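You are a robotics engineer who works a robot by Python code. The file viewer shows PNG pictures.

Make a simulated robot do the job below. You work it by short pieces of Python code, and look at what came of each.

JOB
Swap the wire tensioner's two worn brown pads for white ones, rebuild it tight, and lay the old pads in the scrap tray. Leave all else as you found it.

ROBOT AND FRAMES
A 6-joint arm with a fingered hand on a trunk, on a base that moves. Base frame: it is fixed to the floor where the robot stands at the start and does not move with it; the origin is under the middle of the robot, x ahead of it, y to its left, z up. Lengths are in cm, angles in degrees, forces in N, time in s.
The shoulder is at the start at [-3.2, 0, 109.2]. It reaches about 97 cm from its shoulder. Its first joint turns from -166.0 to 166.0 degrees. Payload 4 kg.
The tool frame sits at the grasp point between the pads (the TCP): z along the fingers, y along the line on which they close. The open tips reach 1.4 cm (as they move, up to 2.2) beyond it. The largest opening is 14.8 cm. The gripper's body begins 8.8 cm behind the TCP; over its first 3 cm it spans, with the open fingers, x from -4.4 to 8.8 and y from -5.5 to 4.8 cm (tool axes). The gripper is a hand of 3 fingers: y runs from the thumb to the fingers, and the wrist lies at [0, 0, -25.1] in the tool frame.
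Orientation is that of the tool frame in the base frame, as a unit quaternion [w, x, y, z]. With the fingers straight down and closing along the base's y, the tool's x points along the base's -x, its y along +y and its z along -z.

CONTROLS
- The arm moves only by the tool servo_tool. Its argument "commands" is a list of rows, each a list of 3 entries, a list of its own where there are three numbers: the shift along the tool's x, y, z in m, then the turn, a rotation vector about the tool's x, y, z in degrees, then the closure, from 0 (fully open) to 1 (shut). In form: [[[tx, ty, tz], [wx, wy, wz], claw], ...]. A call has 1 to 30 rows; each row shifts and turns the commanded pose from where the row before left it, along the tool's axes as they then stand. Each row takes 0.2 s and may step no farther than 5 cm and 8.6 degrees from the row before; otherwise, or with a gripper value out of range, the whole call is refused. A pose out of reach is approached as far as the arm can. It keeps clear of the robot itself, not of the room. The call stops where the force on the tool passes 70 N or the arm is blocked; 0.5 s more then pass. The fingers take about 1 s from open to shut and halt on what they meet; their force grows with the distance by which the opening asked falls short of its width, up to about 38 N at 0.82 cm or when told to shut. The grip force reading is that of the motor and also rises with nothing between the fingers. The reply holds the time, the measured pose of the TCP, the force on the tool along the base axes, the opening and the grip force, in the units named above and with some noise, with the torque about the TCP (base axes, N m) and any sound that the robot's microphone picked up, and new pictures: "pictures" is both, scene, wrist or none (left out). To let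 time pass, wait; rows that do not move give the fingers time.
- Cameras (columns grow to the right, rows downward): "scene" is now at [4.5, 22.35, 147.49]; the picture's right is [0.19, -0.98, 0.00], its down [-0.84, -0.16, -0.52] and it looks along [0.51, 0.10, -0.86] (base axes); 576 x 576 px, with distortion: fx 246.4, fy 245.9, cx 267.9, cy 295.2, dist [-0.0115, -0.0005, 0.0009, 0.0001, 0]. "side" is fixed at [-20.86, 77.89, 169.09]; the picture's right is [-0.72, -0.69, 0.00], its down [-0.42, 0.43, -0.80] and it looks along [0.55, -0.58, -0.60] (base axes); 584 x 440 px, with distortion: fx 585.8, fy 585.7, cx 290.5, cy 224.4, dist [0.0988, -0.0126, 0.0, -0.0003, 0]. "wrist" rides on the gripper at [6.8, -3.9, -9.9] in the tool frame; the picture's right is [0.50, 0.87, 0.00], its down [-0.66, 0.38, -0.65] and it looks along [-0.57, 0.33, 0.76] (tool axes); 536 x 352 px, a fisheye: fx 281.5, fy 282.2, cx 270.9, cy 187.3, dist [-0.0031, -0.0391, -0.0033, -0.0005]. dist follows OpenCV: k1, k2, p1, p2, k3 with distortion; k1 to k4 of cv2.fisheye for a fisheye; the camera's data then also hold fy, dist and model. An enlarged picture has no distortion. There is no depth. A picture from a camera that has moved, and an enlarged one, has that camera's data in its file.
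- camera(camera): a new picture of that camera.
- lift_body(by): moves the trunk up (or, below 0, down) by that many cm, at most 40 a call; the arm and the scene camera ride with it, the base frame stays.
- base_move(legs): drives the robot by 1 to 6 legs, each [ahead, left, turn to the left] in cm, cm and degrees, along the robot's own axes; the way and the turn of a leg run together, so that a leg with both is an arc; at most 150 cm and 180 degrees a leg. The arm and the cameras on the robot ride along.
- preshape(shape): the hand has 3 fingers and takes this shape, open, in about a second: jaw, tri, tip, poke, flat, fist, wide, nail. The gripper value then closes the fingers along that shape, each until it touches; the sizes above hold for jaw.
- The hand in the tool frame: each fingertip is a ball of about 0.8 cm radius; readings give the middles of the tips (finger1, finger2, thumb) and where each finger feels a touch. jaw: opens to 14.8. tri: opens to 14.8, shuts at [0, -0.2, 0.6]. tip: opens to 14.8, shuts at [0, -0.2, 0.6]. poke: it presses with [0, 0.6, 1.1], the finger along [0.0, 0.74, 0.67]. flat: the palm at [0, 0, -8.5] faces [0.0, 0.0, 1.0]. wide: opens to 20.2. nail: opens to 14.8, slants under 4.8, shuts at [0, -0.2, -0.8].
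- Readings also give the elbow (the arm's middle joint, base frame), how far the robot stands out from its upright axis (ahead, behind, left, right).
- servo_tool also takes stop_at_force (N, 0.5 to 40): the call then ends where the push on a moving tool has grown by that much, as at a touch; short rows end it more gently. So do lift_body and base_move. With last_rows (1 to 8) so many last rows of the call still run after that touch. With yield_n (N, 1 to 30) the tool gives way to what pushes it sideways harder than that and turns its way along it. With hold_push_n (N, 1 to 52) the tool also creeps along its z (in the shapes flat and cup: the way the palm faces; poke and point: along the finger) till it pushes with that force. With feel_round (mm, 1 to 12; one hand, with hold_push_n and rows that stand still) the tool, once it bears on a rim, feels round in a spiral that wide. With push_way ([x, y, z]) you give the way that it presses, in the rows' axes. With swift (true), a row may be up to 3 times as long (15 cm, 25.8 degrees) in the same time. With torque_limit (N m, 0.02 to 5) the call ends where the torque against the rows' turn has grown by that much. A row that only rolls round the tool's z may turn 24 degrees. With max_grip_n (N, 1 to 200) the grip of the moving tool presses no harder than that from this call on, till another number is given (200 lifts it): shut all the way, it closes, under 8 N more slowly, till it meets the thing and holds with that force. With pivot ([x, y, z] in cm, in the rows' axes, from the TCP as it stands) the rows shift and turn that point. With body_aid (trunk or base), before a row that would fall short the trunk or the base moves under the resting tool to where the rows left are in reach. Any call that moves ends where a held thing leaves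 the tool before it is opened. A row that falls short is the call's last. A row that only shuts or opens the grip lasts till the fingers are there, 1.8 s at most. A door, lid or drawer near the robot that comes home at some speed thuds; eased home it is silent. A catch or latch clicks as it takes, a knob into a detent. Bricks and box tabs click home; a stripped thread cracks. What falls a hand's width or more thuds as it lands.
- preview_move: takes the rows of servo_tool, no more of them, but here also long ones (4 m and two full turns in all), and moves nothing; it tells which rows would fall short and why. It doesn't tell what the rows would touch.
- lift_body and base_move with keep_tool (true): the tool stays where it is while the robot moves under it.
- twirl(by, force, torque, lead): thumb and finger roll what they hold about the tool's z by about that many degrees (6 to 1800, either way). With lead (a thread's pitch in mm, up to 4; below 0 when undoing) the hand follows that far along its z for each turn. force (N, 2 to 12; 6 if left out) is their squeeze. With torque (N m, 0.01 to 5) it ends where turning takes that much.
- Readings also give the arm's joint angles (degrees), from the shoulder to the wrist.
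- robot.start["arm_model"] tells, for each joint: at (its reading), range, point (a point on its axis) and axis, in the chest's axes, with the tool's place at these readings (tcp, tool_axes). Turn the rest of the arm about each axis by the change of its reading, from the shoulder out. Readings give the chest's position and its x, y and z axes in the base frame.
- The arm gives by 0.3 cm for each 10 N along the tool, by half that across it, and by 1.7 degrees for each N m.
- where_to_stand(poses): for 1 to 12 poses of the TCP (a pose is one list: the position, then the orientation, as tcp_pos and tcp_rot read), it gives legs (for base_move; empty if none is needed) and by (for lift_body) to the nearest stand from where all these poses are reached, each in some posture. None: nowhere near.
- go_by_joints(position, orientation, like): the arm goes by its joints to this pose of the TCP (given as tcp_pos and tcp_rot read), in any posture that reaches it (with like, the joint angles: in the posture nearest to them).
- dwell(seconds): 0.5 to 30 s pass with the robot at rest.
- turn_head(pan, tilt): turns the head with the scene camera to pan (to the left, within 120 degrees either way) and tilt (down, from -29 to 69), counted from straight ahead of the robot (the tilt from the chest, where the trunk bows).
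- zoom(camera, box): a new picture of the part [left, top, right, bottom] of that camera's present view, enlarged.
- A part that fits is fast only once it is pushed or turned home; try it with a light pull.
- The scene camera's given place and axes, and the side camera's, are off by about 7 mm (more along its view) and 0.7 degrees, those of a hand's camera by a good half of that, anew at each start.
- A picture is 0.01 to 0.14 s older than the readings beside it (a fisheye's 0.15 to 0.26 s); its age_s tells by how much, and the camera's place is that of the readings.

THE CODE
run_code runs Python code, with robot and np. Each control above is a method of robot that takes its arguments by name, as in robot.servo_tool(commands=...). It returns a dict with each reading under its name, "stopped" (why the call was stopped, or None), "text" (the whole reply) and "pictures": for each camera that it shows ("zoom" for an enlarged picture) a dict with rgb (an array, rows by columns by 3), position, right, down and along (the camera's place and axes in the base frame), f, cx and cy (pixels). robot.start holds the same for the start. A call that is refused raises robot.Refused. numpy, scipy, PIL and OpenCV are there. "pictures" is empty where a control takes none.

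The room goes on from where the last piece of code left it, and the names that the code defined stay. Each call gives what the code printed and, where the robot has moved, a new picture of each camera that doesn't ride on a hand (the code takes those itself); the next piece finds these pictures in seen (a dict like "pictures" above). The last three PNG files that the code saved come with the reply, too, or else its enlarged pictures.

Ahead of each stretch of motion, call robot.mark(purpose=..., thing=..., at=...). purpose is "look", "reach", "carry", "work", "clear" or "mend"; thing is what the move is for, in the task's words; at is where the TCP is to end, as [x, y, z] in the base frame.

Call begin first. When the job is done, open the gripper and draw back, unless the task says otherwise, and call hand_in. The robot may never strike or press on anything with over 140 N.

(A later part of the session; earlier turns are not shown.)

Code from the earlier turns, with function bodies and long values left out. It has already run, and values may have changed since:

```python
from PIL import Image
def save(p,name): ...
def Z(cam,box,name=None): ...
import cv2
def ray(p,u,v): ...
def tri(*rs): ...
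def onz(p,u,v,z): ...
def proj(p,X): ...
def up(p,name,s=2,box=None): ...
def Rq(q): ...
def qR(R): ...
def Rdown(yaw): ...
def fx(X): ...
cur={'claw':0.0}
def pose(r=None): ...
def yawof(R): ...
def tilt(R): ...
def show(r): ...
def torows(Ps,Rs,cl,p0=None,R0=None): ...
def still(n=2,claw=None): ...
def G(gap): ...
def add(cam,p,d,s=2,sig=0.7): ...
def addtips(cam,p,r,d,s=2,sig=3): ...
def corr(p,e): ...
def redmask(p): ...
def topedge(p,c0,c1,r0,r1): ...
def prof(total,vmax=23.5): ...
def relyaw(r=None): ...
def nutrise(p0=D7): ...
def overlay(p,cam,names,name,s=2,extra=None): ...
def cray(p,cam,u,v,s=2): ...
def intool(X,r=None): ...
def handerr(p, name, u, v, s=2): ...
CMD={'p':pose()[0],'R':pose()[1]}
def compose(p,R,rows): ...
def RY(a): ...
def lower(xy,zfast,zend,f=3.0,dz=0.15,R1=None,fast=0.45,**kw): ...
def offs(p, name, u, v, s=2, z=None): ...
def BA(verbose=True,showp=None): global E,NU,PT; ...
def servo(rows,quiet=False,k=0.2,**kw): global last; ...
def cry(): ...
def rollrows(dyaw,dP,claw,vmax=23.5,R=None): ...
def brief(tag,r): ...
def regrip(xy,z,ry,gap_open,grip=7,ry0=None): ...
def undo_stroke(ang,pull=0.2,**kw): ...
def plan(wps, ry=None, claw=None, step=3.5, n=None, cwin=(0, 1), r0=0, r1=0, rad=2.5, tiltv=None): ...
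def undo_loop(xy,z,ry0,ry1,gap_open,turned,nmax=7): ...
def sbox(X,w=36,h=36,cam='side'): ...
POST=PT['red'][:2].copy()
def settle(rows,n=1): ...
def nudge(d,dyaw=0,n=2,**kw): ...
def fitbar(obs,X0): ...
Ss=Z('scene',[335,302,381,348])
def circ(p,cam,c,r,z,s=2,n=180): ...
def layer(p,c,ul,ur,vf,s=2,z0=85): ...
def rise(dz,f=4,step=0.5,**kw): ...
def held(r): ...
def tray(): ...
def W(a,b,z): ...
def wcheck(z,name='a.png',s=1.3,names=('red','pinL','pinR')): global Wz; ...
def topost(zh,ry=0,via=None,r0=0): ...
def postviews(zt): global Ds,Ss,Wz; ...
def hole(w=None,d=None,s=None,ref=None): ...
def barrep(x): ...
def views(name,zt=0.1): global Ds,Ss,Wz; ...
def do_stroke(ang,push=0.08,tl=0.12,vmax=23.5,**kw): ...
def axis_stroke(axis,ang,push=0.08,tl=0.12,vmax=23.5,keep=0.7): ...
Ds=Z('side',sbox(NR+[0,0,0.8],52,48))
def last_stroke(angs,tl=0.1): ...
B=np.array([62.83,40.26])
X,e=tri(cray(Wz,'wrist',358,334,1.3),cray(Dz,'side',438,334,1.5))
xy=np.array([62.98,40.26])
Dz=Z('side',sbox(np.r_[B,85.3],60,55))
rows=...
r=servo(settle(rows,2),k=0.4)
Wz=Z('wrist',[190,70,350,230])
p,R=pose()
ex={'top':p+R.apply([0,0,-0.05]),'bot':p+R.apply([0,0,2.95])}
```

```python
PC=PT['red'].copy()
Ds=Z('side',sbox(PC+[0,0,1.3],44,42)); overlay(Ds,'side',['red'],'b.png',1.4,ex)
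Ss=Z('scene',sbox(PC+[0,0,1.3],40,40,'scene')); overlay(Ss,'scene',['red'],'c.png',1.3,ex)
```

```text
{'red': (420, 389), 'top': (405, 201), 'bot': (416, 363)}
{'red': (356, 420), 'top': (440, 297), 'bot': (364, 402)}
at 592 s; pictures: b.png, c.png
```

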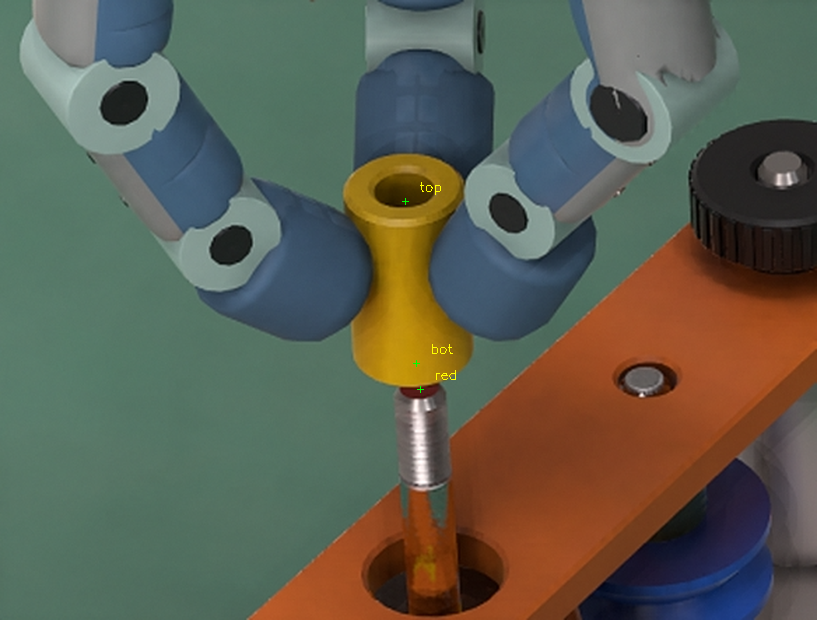

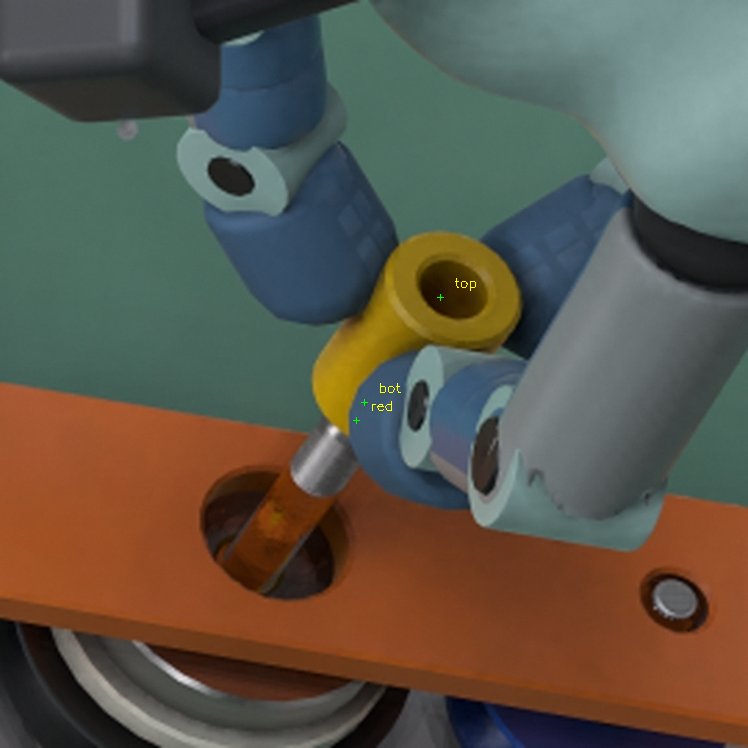

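```python
off=hole(w=(355,453),d=(404,190),s=(453,289),ref=PC)
Xt,_=tri(cray(Ds,'side',404,190,1.4),cray(Ss,'scene',453,289,1.3))
# draw a vertical sleeve's outline for comparison
for cam,P,s,name in (('side',Ds,1.4,'b.png'),('scene',Ss,1.3,'c.png'),('wrist',Wz,1.3,'a.png')):
    im=np.array(Image.fromarray(P['rgb']).resize((int(P['rgb'].shape[1]*s),int(P['rgb'].shape[0]*s)),Image.LANCZOS)); pc=corr(P,E[cam])
    for dz in (0,-3.0):
        for a in np.arange(0,360,10):
            u,v=proj(pc,Xt+[0.8*np.cos(np.radians(a)),0.8*np.sin(np.radians(a)),dz])*s; cv2.circle(im,(int(round(u)),int(round(v))),1,(0,255,255),-1)
    Image.fromarray(im).save(name)
```

```text
fixed cams [59.14 12.07 94.34] [0.01 0.01] off [ 0.13 -0.07]
all [59.12 12.1  94.33] [0.04 0.04 0.07] off [ 0.11 -0.03] in tool [-0.12  0.12 -0.09]
tcp off [-0.03  0.05] cmd off [-0.01  0.02]
at 592 s; pictures: b.png, c.png, a.png
```

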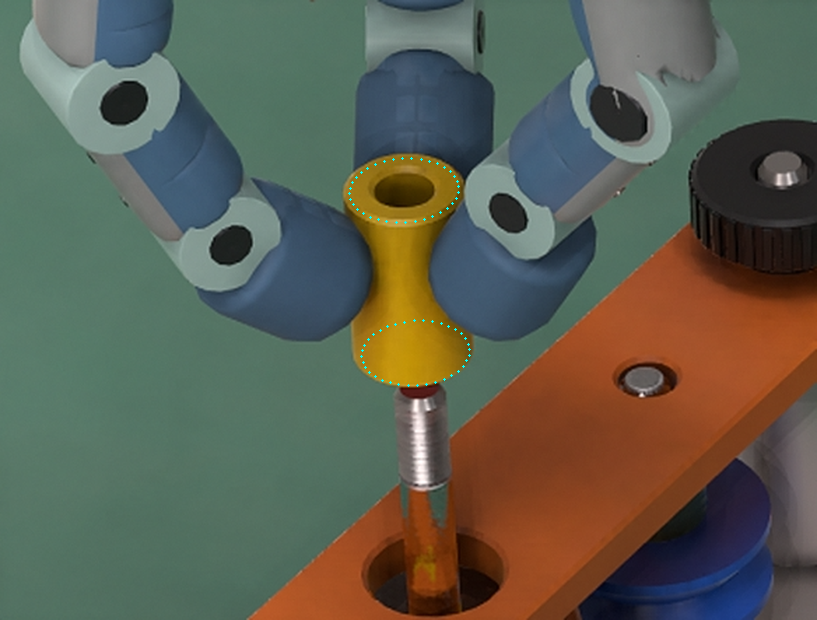

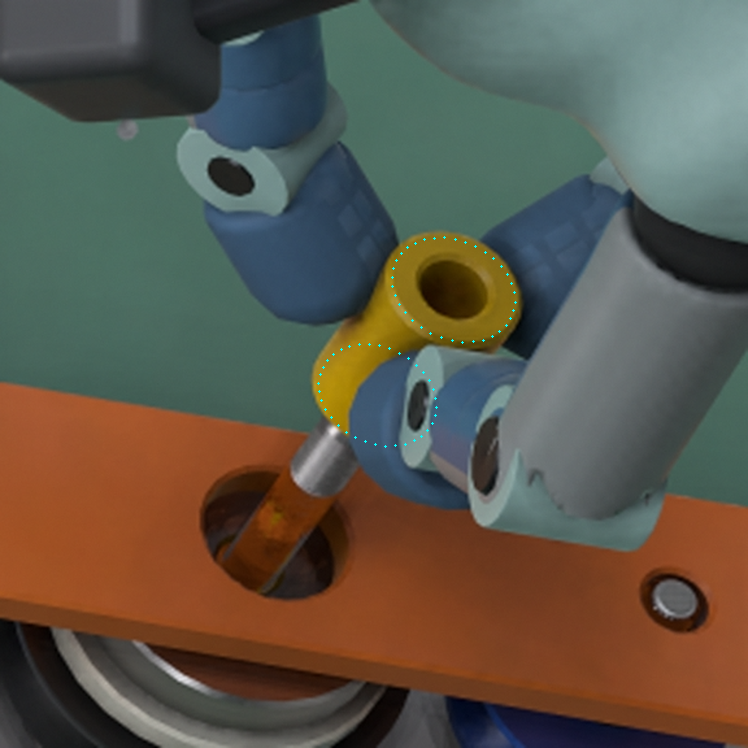

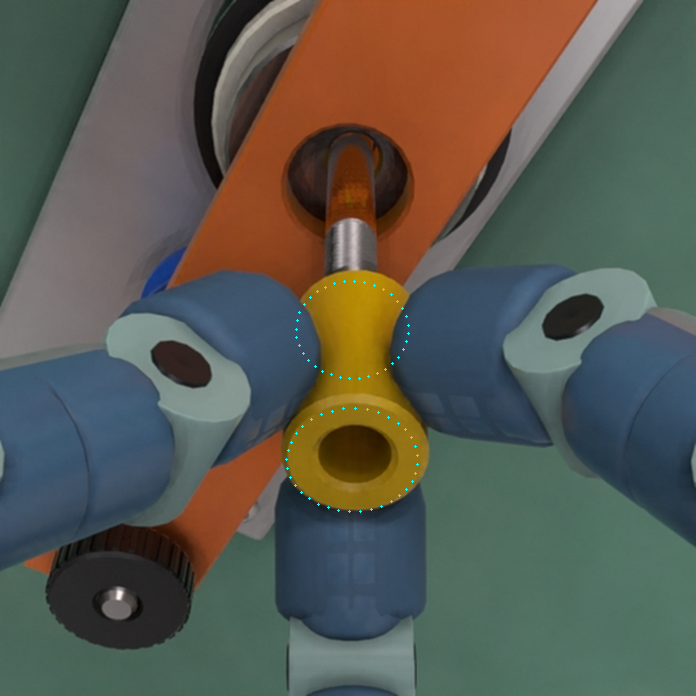

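```python
cur['fixed']=True
xy=CMD['p'][:2]+np.array([-0.12,0.03]); print(xy)
p,R=CMD['p'],CMD['R']
zs=[93.95,93.8,93.65,93.5,93.3,93.05,92.7,92.3,91.9,91.5,91.1,90.75,90.5,90.3,90.1,89.85,89.6,89.4,89.2,89.05,88.9,88.78,88.66]
rows=torows([np.r_[xy,z] for z in zs],[R]*len(zs),[1.0]*len(zs),p,R)
r=servo(rows,stop_at_force=3.0)
Wz=Z('wrist',[190,70,350,230]); overlay(Wz,'wrist',['red'],'a.png',1.3)
Ds=Z('side',sbox(PC+[0,0,-1.3],52,48)); overlay(Ds,'side',['red'],'b.png',1.4,{'seat':np.r_[POST,89.05]})
Ss=Z('scene',sbox(PC+[0,0,-1.3],44,44,'scene')); overlay(Ss,'scene',['red'],'c.png',1.3,{'seat':np.r_[POST,89.05]})
```

```text
[58.87862174 12.18721988]
t 597.3 p [58.9, 12.24, 88.67] ry -0.0 tilt [0.07 0.09] res [0.02 0.05 0.01] F [0.6 0.  2.6] T [-0.04, -0.01, 0.0] gap 1.32 gf 7.5 j7 6.8
    touch [[0.73, 0.38, 0.39], [-0.91, 0.4, 0.52], [-0.06, -0.78, 0.38]] tips [[0.94, 0.62, 0.4], [-1.1, 0.64, 0.51], [0.0, -1.06, 0.42]]
{'red': (368, 557)}
{'red': (406, 250), 'seat': (412, 329)}
{'red': (410, 349), 'seat': (373, 400)}
at 597 s; pictures: scene, side, a.png, b.png, c.png
```

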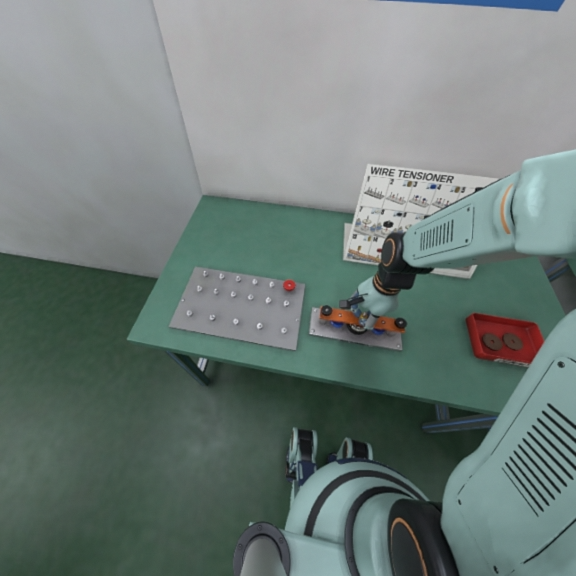

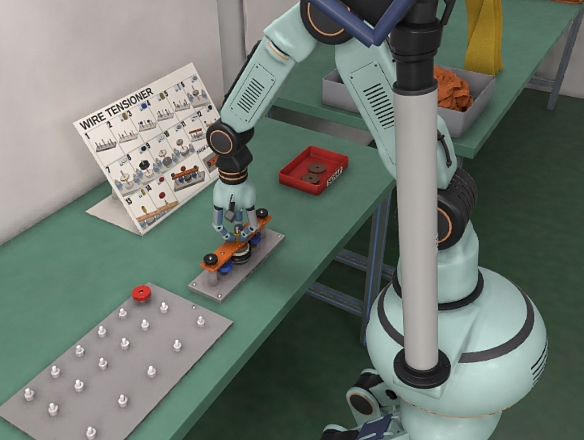

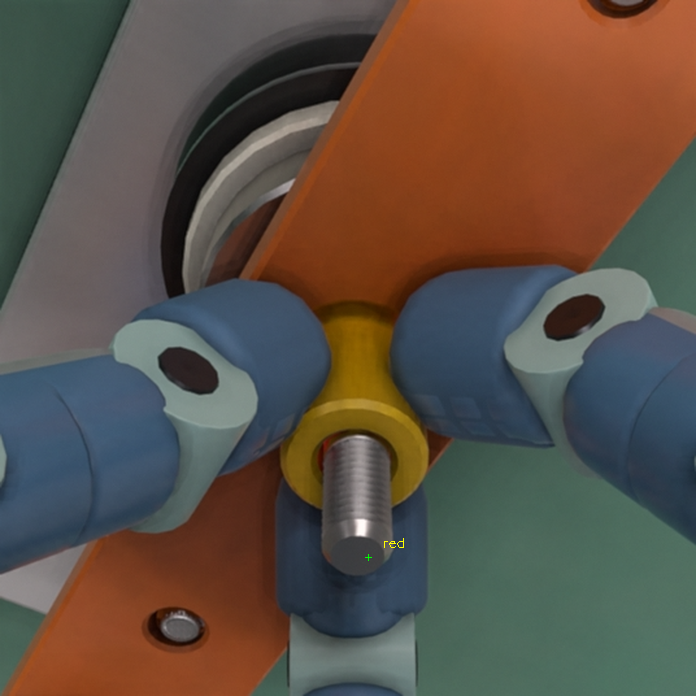

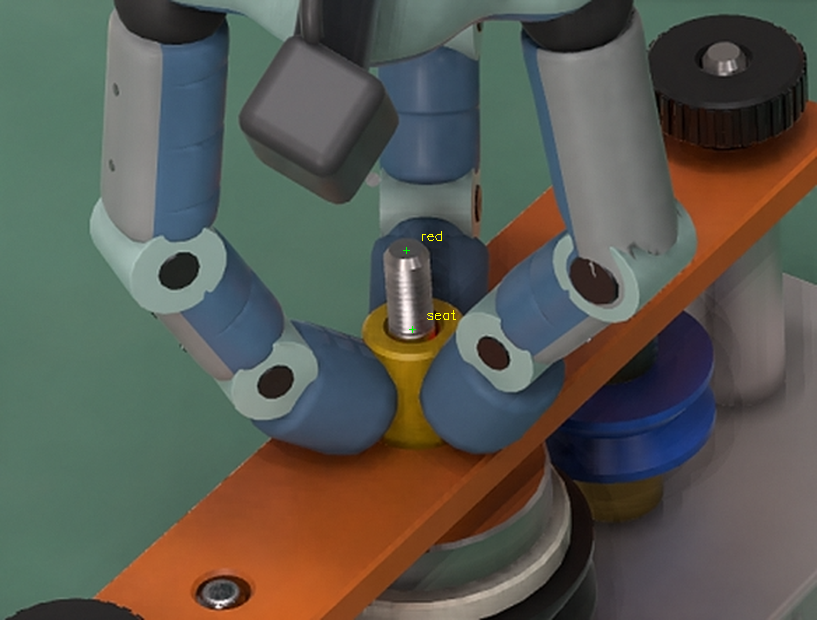

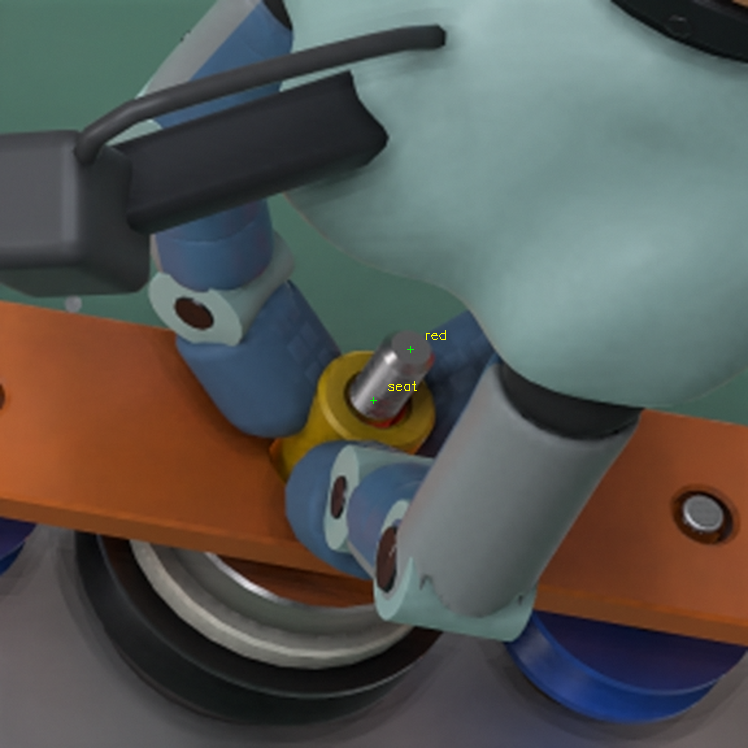

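```python
robot.mark(purpose='clear',thing='yellow sleeve',at=[58.95,12.2,93.0])
r=servo([[[0,0,-0.0012],[0,0,0],G(3.0)],[[0,0,-0.0012],[0,0,0],G(3.0)]],quiet=True); print('touch' in r, r['finger_gap'], r['contact_force'])
cur['fixed']=False
p=CMD['p'].copy(); B=np.array([64.03,34.77])
robot.mark(purpose='reach',thing='red nut',at=[B[0],B[1],83.4])
rows=plan([[p[0],p[1],94.2],[62.6,27,92.0],[B[0],B[1],89.0],[B[0],B[1],85.7]],ry=60,claw=G(4.7),cwin=(0.3,0.75),step=3.0,rad=1.8,r0=3,r1=2)
print(len(rows))
r=servo(settle(rows,2),k=0.4)
Wz=Z('wrist',[170,60,370,260]); overlay(Wz,'wrist',['A1','B1','A2'],'a.png',1.3)
p,R=pose(); print((proj(corr(Wz,E['wrist']),p+R.apply([0,0,p[2]-83.45]))*1.3).round())
Dz=Z('side',sbox(np.r_[B,83.8],64,58)); overlay(Dz,'side',['B1','B2','A2','A1'],'b.png',1.5)
Db=Z('side',[190,195,285,290]); overlay(Db,'side',['red','nutL','nutR'],'c.png',1.6)
```

```text
False 2.8 [0.2, 0.0, -0.6]
16
t 601.9 p [63.88, 34.85, 85.68] ry 60.1 tilt [ 0.21 -0.15] res [-0.15  0.08 -0.02] F [ 0.4   0.06 -0.11] T [0.0, 0.0, -0.01] gap 4.77 gf 0.0 j7 -29.8
{'A1': (351, 307), 'A2': (660, 307)}
[355. 311.]
{'B1': (690, 485), 'A2': (225, 552), 'A1': (442, 365)}
{'red': (461, 234), 'nutL': (265, 464), 'nutR': (645, 121)}
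at 602 s; pictures: scene, side, a.png, b.png, c.png
```

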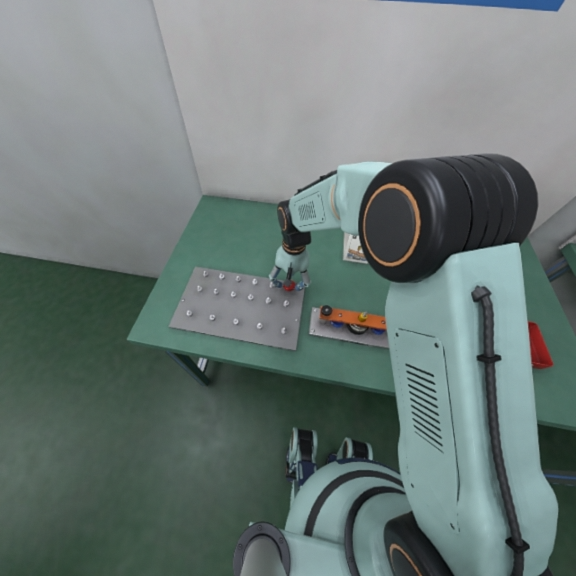

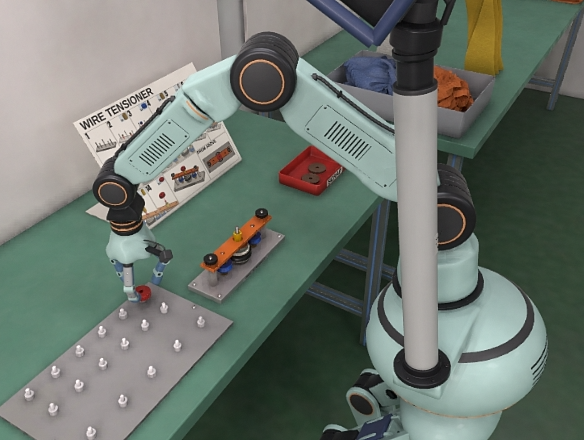

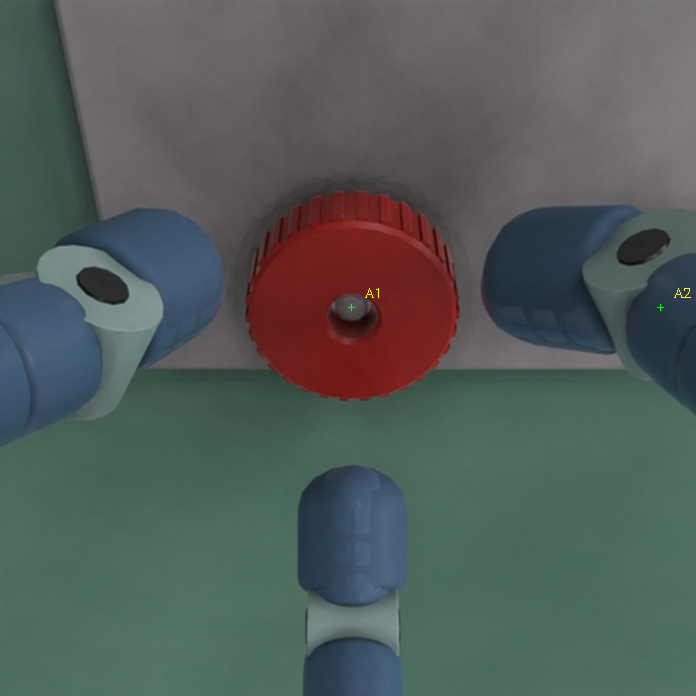

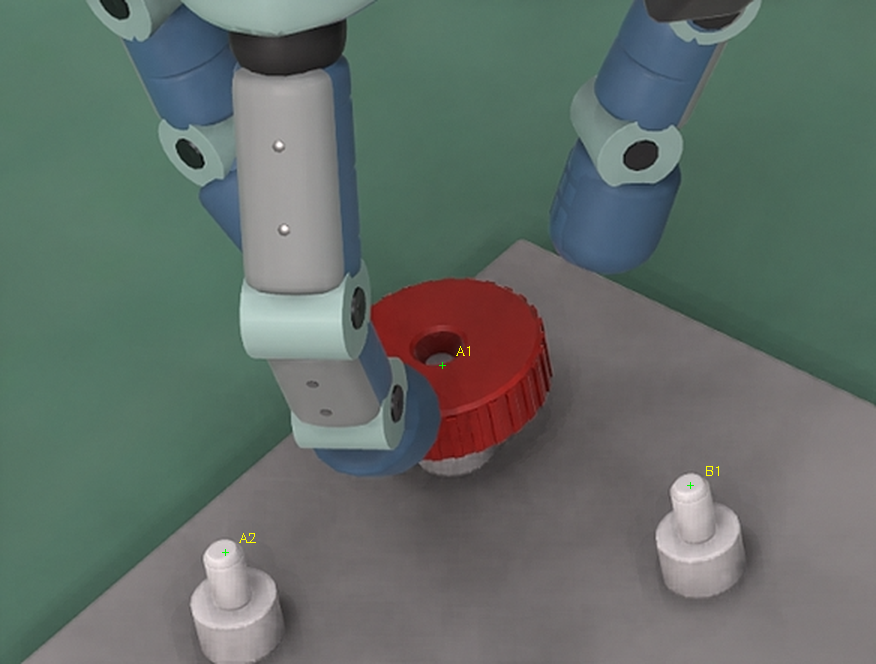

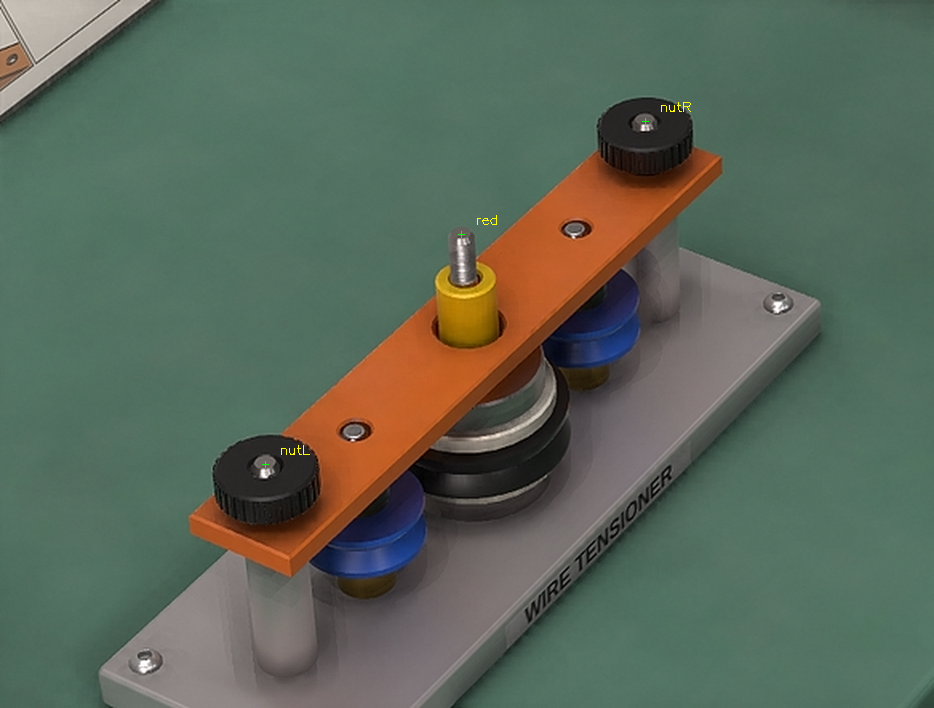

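```python
X,e=tri(cray(Wz,'wrist',354,321,1.3),cray(Dz,'side',438,345,1.5)); print(X.round(2),e,intool(X))
for z in (83.4,83.5):
    o,d=cray(Dz,'side',438,345,1.5); print(z,offs(Wz,'A1',354,321,1.3,z),(o+d*(z-o[2])/d[2]).round(2))
print(CMD['p'])
xy=np.array([64.10,34.83])
r=lower(xy,84.1,83.52,f=3.0,dz=0.3,fast=0.55,quiet=True); brief('down',r)
if not r['stopped']:
    r=servo(still(3,1.0),max_grip_n=7); cur['fixed']=True
    if held(r) and 3.0<r['finger_gap']<3.9:
        robot.mark(purpose='carry',thing='red nut',at=[59.0,12.14,91.3])
        r=rise(1.8,f=4)
Wz=Z('wrist',[190,70,350,230]); up(Wz,'a.png',1.3)
Dz=Z('side',sbox(np.r_[B,84.3],64,58)); up(Dz,'b.png',1.5)
```

```text
[63.98 34.85 83.62] [0.005122132715976922, 0.005122132715981569] [-0.09  0.03  2.06]
83.4 [0.227 0.034] [64.21 34.74 83.4 ]
83.5 [0.165 0.02 ] [64.11 34.79 83.5 ]
[63.97  34.802 85.692]
down t 603.3 p [64.25, 34.78, 83.35] res [ 0.15 -0.05 -0.17] ry 60 F [-0.3, 0.0, -0.7] T [-0.02, 0.02, 0.02] gap 4.77 gf 0.0 
t 604.5 p [64.24, 34.78, 83.36] ry 59.9 tilt [ 0.21 -0.15] res [ 0.11 -0.04 -0.13] F [ 0.05 -0.11  0.  ] T [0.01, 0.01, 0.0] gap 3.42 gf 7.2 j7 -29.7
    touch [[1.51, 1.03, 0.58], [-1.45, 1.01, 0.5], [0.0, -1.81, 0.54]] tips [[2.15, 1.17, 0.5], [-2.09, 1.16, 0.53], [0.01, -2.3, 0.48]]
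t 606.0 p [64.16, 34.73, 85.33] ry 59.9 tilt [ 0.21 -0.15] res [ 0.01 -0.08  0.07] F [ 0.1  0.3 -0.8] T [-0.01, 0.02, 0.02] gap 3.39 gf 7.7 j7 -29.9
    touch [[1.48, 0.96, 0.56], [-1.53, 1.05, 0.54], [0.0, -1.7, 0.54]] tips [[2.06, 1.23, 0.61], [-2.09, 1.16, 0.53], [0.01, -2.3, 0.48]]
at 606 s; pictures: scene, side, a.png, b.png
```

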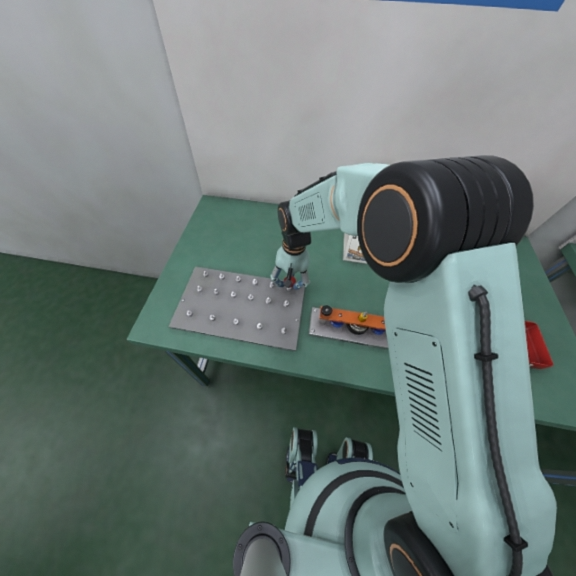

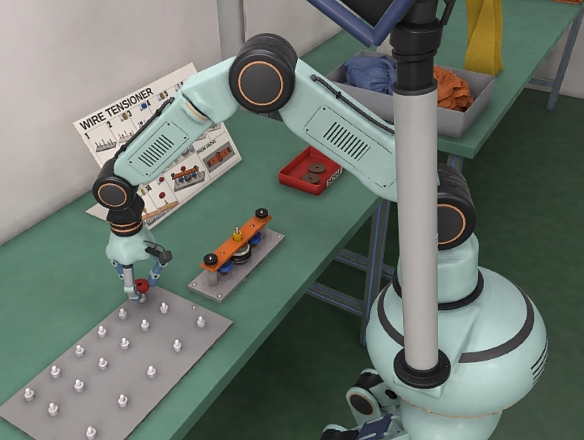

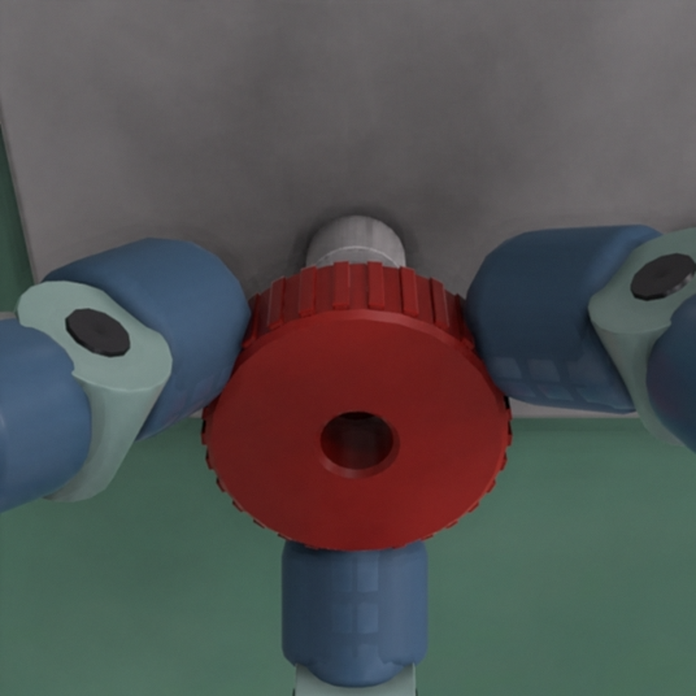

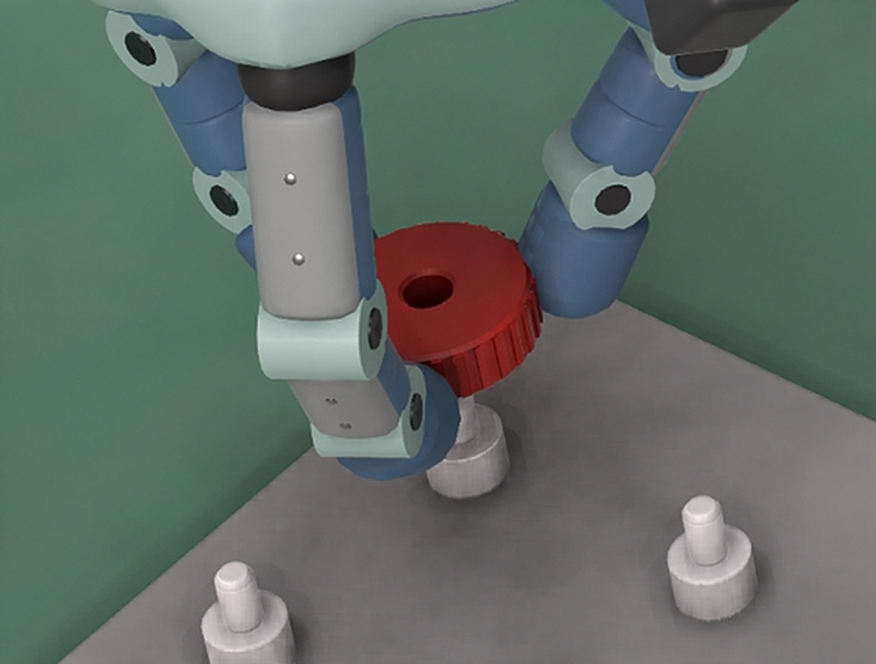

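```python
p=CMD['p'].copy(); cur['fixed']=False
rows=plan([[p[0],p[1]-0.5,89.5],[61.3,21,94.6],[POST[0],POST[1],94.8],[POST[0],POST[1],92.8]],ry=160,step=3.0,rad=2.5,r0=1,r1=2)
print(len(rows))
r=servo(settle(rows,2),k=0.4)
views('red',-0.05)
```

```text
17
t 610.0 p [59.01, 12.13, 92.77] ry 159.9 tilt [-0.16  0.01] res [-0.   -0.01 -0.03] F [ 0.13  0.06 -0.3 ] T [0.02, 0.0, 0.01] gap 3.39 gf 6.9 j7 -153.7
    touch [[1.51, 0.95, 0.59], [-1.43, 1.02, 0.52], [-0.01, -1.83, 0.44]] tips [[2.06, 1.23, 0.61], [-2.09, 1.16, 0.53], [0.01, -2.3, 0.48]]
{'red': (358, 360)}
{'red': (419, 353), 'top': (412, 256)}
{'red': (358, 400), 'top': (405, 336)}
wrist axis [359. 453.]
at 610 s; pictures: scene, side, a.png, b.png, c.png
```

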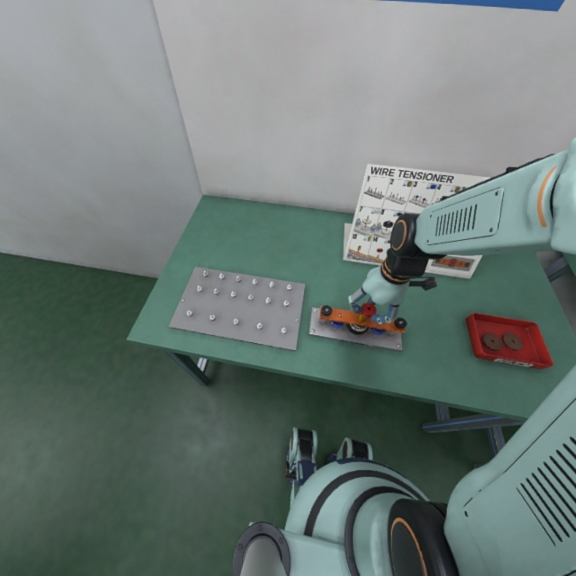

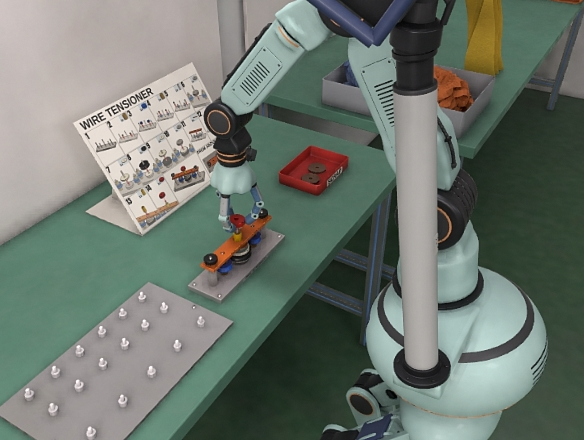

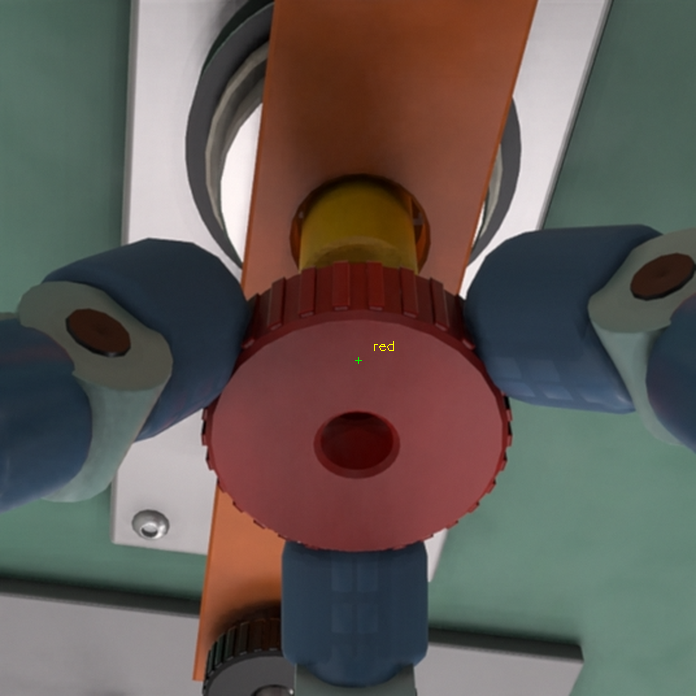

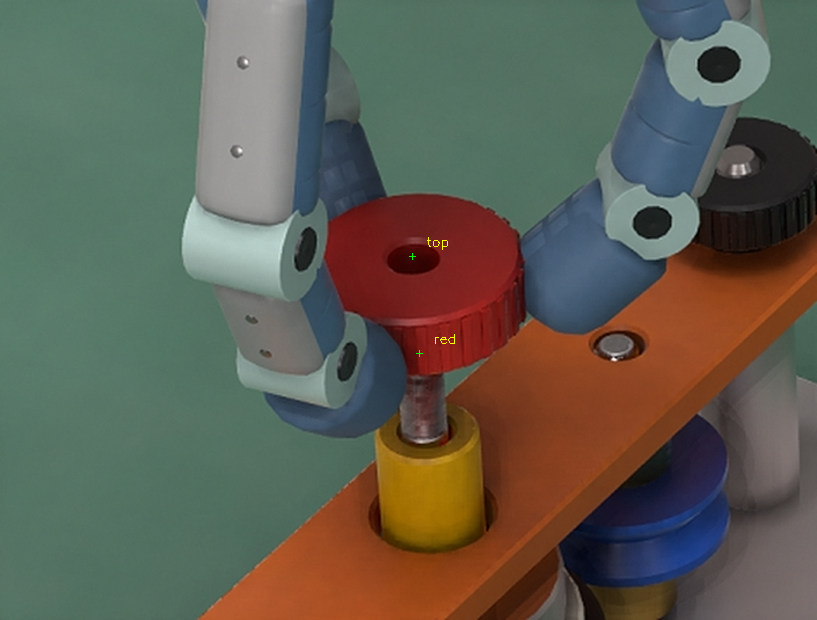

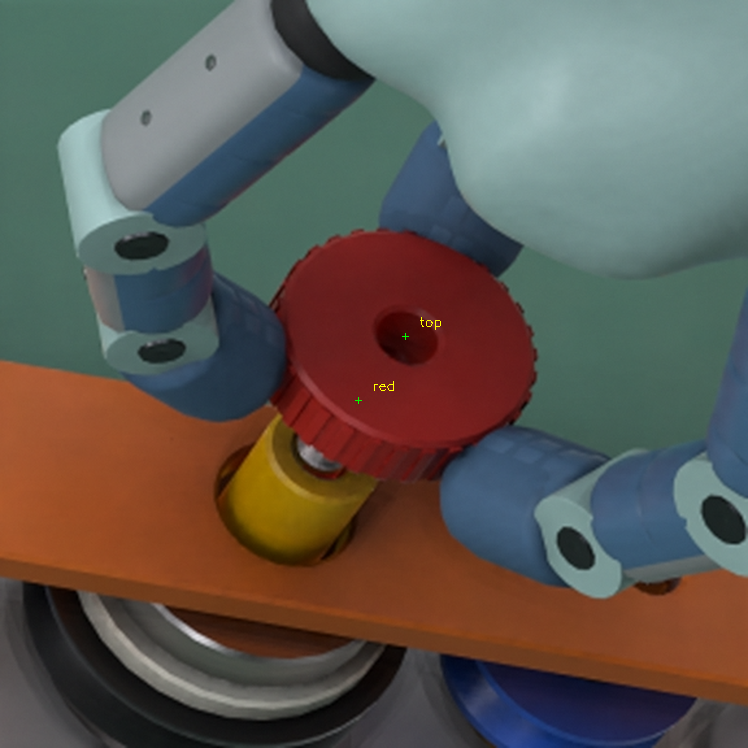

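```python
off=hole(w=(357,444),d=(413,256),s=(406,335),ref=PC)
cur['fixed']=True
xy=CMD['p'][:2]-0.7*off; print(xy)
r=lower(xy,92.5,90.9,f=2.8,dz=0.14)
r=servo(still(2))
views('red',-0.05)
```

```text
fixed cams [59.03 12.11 92.81] [0.01 0.01] off [ 0.02 -0.03]
all [59.07 12.08 92.75] [0.01 0.02 0.01] off [ 0.06 -0.06] in tool [ 0.04 -0.07  0.02]
tcp off [-0.   -0.01] cmd off [-0. -0.]
[58.98193746 12.16310989]
t 613.5 p [58.97, 12.1, 91.22] ry 159.9 tilt [-0.16  0.01] res [-0.01 -0.06 -0.  ] F [-0.5  0.   1.1] T [0.02, 0.04, -0.04] gap 3.36 gf 7.3 j7 -153.5
    touch [[1.49, 0.96, 0.54], [-1.46, 1.05, 0.59], [-0.02, -1.67, 0.49]] tips [[2.2, 1.18, 0.45], [-2.09, 1.16, 0.53], [0.01, -2.3, 0.48]]
    STOP stopped in row 14: the force on the tool changed by as much as was ask
t 613.9 p [58.97, 12.1, 91.22] ry 159.9 tilt [-0.16  0.01] res [-0.01 -0.06 -0.  ] F [-0.15 -0.1   0.46] T [0.0, 0.01, -0.01] gap 3.36 gf 7.0 j7 -153.5
    touch [[1.48, 1.04, 0.54], [-1.54, 1.09, 0.44], [-0.08, -1.71, 0.52]] tips [[2.2, 1.18, 0.45], [-2.09, 1.16, 0.53], [0.01, -2.3, 0.48]]
{'red': (352, 408)}
{'red': (419, 353), 'top': (420, 330)}
{'red': (357, 400), 'top': (370, 388)}
wrist axis [356. 432.]
at 614 s; pictures: scene, side, a.png, b.png, c.png
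```

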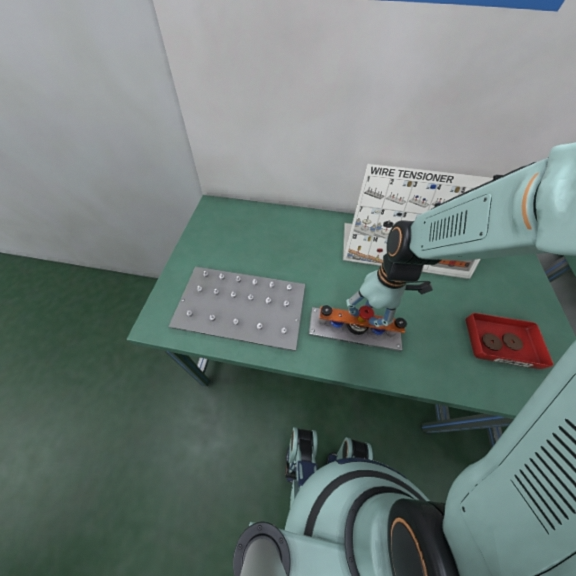

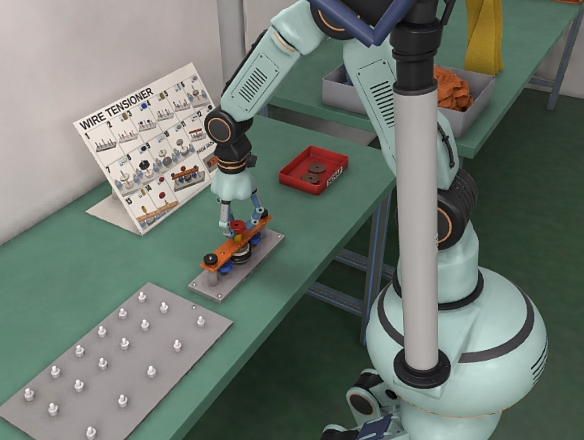

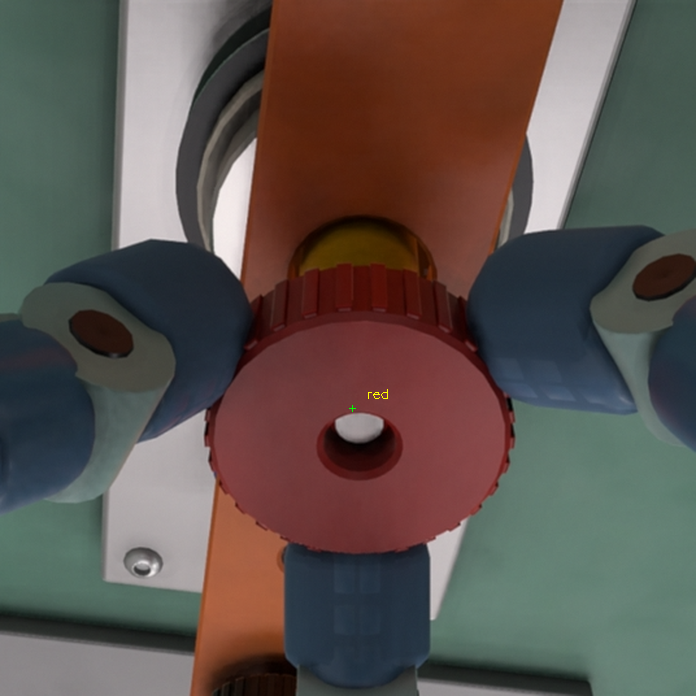

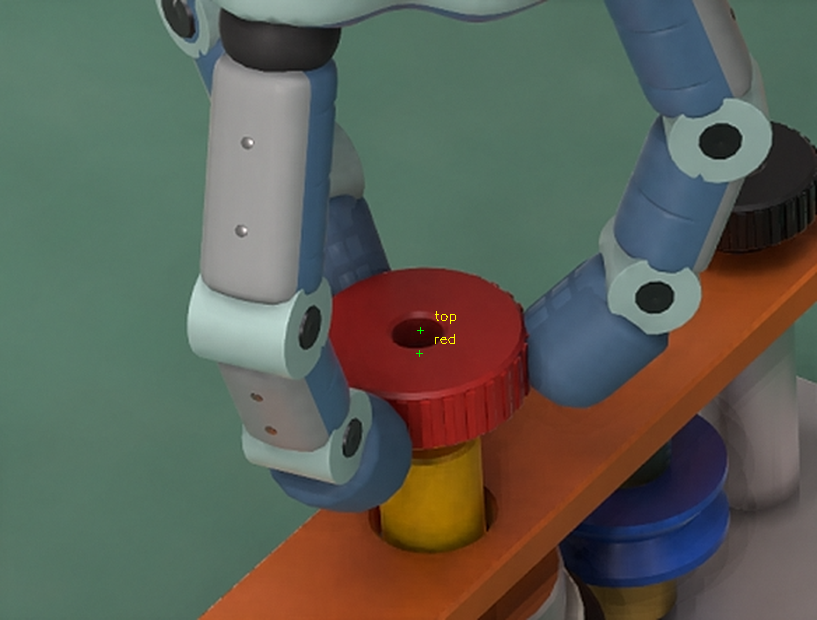

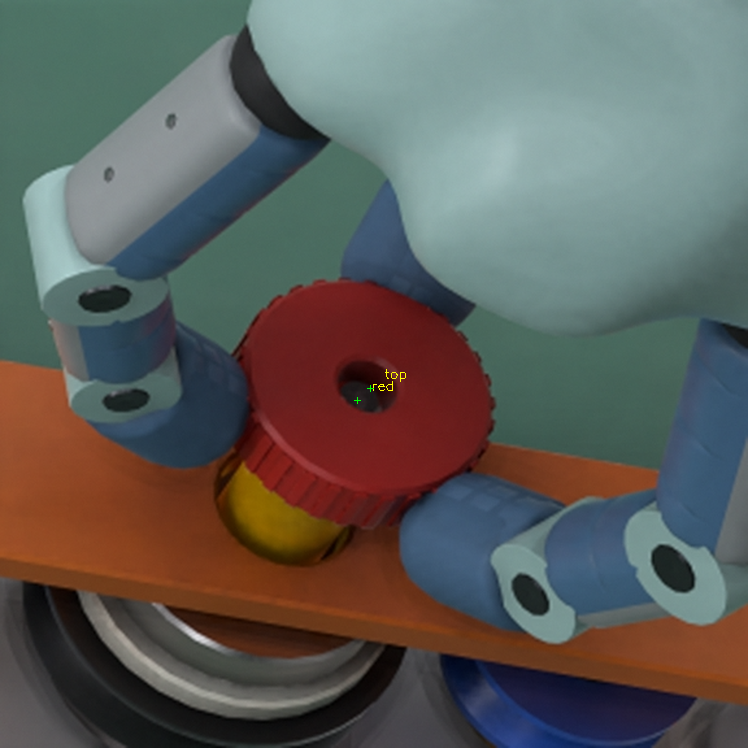

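```python
robot.mark(purpose='work',thing='red nut',at=[59.0,12.14,90.75])
xyC=np.array([59.0,12.15])
pics=[Z('wrist',[240,140,300,200])['rgb']]
r=axis_stroke(xyC,310,push=0.08,keep=0.3)
pics.append(Z('wrist',[240,140,300,200])['rgb'])
z=91.17
if not r['stopped']:
    r=regrip(xyC,z,162,4.4)
    if held(r) and 3.0<r['finger_gap']<3.8:
        r=do_stroke(312,push=0.03,tl=0.1); z-=0.108
        pics.append(Z('wrist',[240,140,300,200])['rgb'])
Image.fromarray(np.hstack(pics)).save('a.png')
Ds=Z('side',sbox(PC+[0,0,0.0],52,48)); overlay(Ds,'side',['red'],'b.png',1.4)
```

```text
turn t 617.4 p [59.04, 12.29, 91.05] res [0.05 0.14 0.02] ry -150 F [-0.56, 0.73, 3.21] T [0.03, 0.03, 0.04] gap 3.4 gf 7.0 
grip t 623.2 p [59.06, 12.29, 91.0] res [ 0.06  0.14 -0.17] ry 162 F [-0.41, -0.3, 0.05] T [0.0, -0.01, 0.0] gap 3.09 gf 6.8 
turn t 626.9 p [58.95, 12.16, 90.86] res [-0.05  0.01 -0.17] ry -150 F [-0.62, 1.28, -0.16] T [0.01, 0.03, 0.04] gap 3.04 gf 6.7 
{'red': (419, 314)}
at 627 s; pictures: scene, side, a.png, b.png
```

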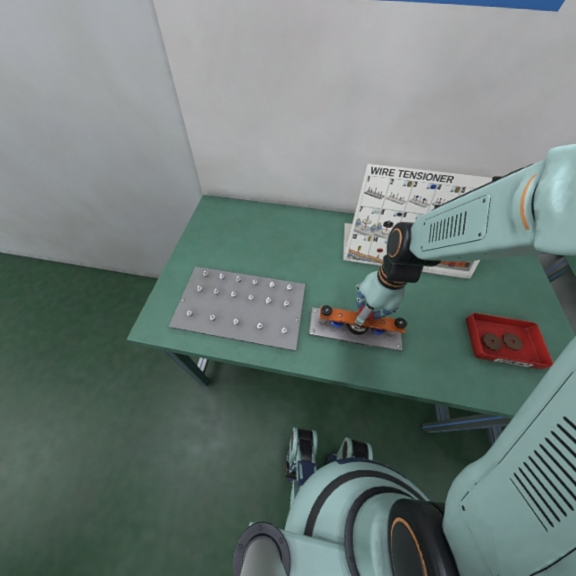

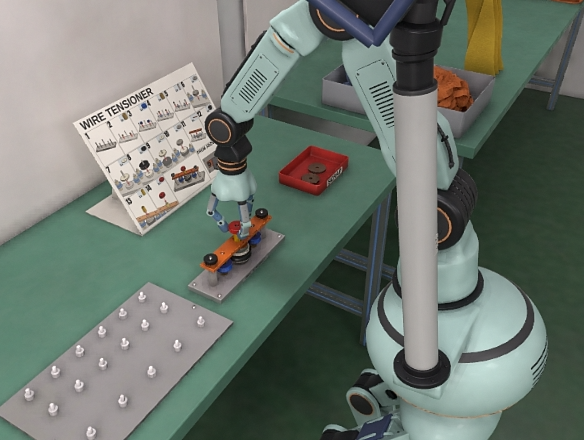

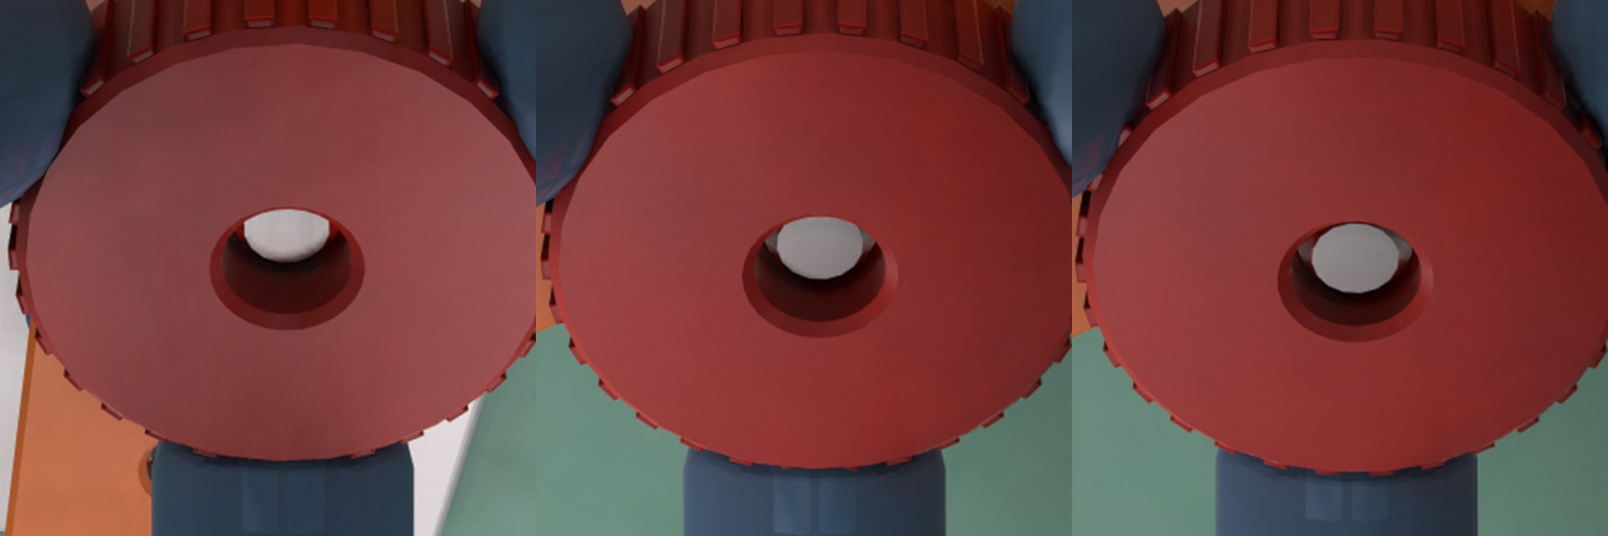

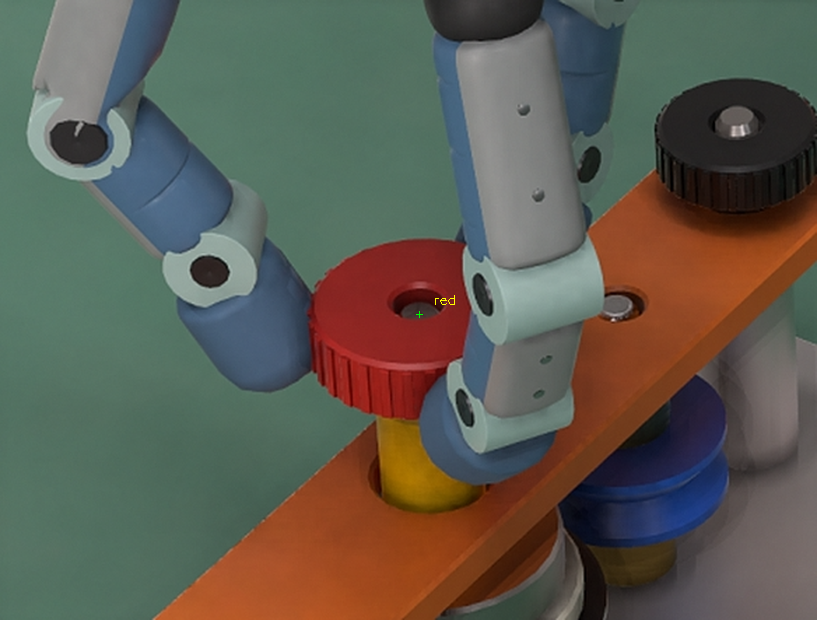

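```python
pics=[]
CMD['p'][2]-=0.08
for k in range(2):
    r=regrip(xyC,z,162,4.4)
    if not(held(r) and 2.9<r['finger_gap']<3.8): print('bad grip'); break
    res0=r['res'][2]
    r=do_stroke(312,push=0.02,tl=0.1)
    pics.append(Z('wrist',[240,140,300,200])['rgb'])
    z-=0.108
    if r['stopped']: break
    CMD['p'][2]+=0.25*(res0+r['res'][2])
Image.fromarray(np.hstack(pics)).save('a.png')
Ds=Z('side',sbox(PC+[0,0,0.0],52,48)); overlay(Ds,'side',['red'],'b.png',1.4)
```

```text
grip t 632.5 p [58.99, 12.18, 91.05] res [-0.01  0.03 -0.01] ry 162 F [-0.42, 0.0, 0.2] T [0.0, 0.03, 0.0] gap 3.14 gf 6.8 
turn t 636.3 p [58.97, 12.23, 90.86] res [-0.03  0.08 -0.07] ry -150 F [0.19, 0.16, 0.18] T [0.01, 0.0, 0.01] gap 3.13 gf 6.8 
grip t 642.0 p [58.97, 12.11, 90.87] res [-0.03 -0.04 -0.08] ry 162 F [-0.05, 0.05, 0.71] T [0.0, 0.03, 0.03] gap 3.05 gf 7.0 
turn t 645.7 p [59.02, 12.14, 90.73] res [ 0.02 -0.01 -0.1 ] ry -150 F [-0.83, 0.87, -0.03] T [0.03, 0.05, 0.0] gap 3.04 gf 6.4 
{'red': (419, 314)}
at 646 s; pictures: scene, side, a.png, b.png
```

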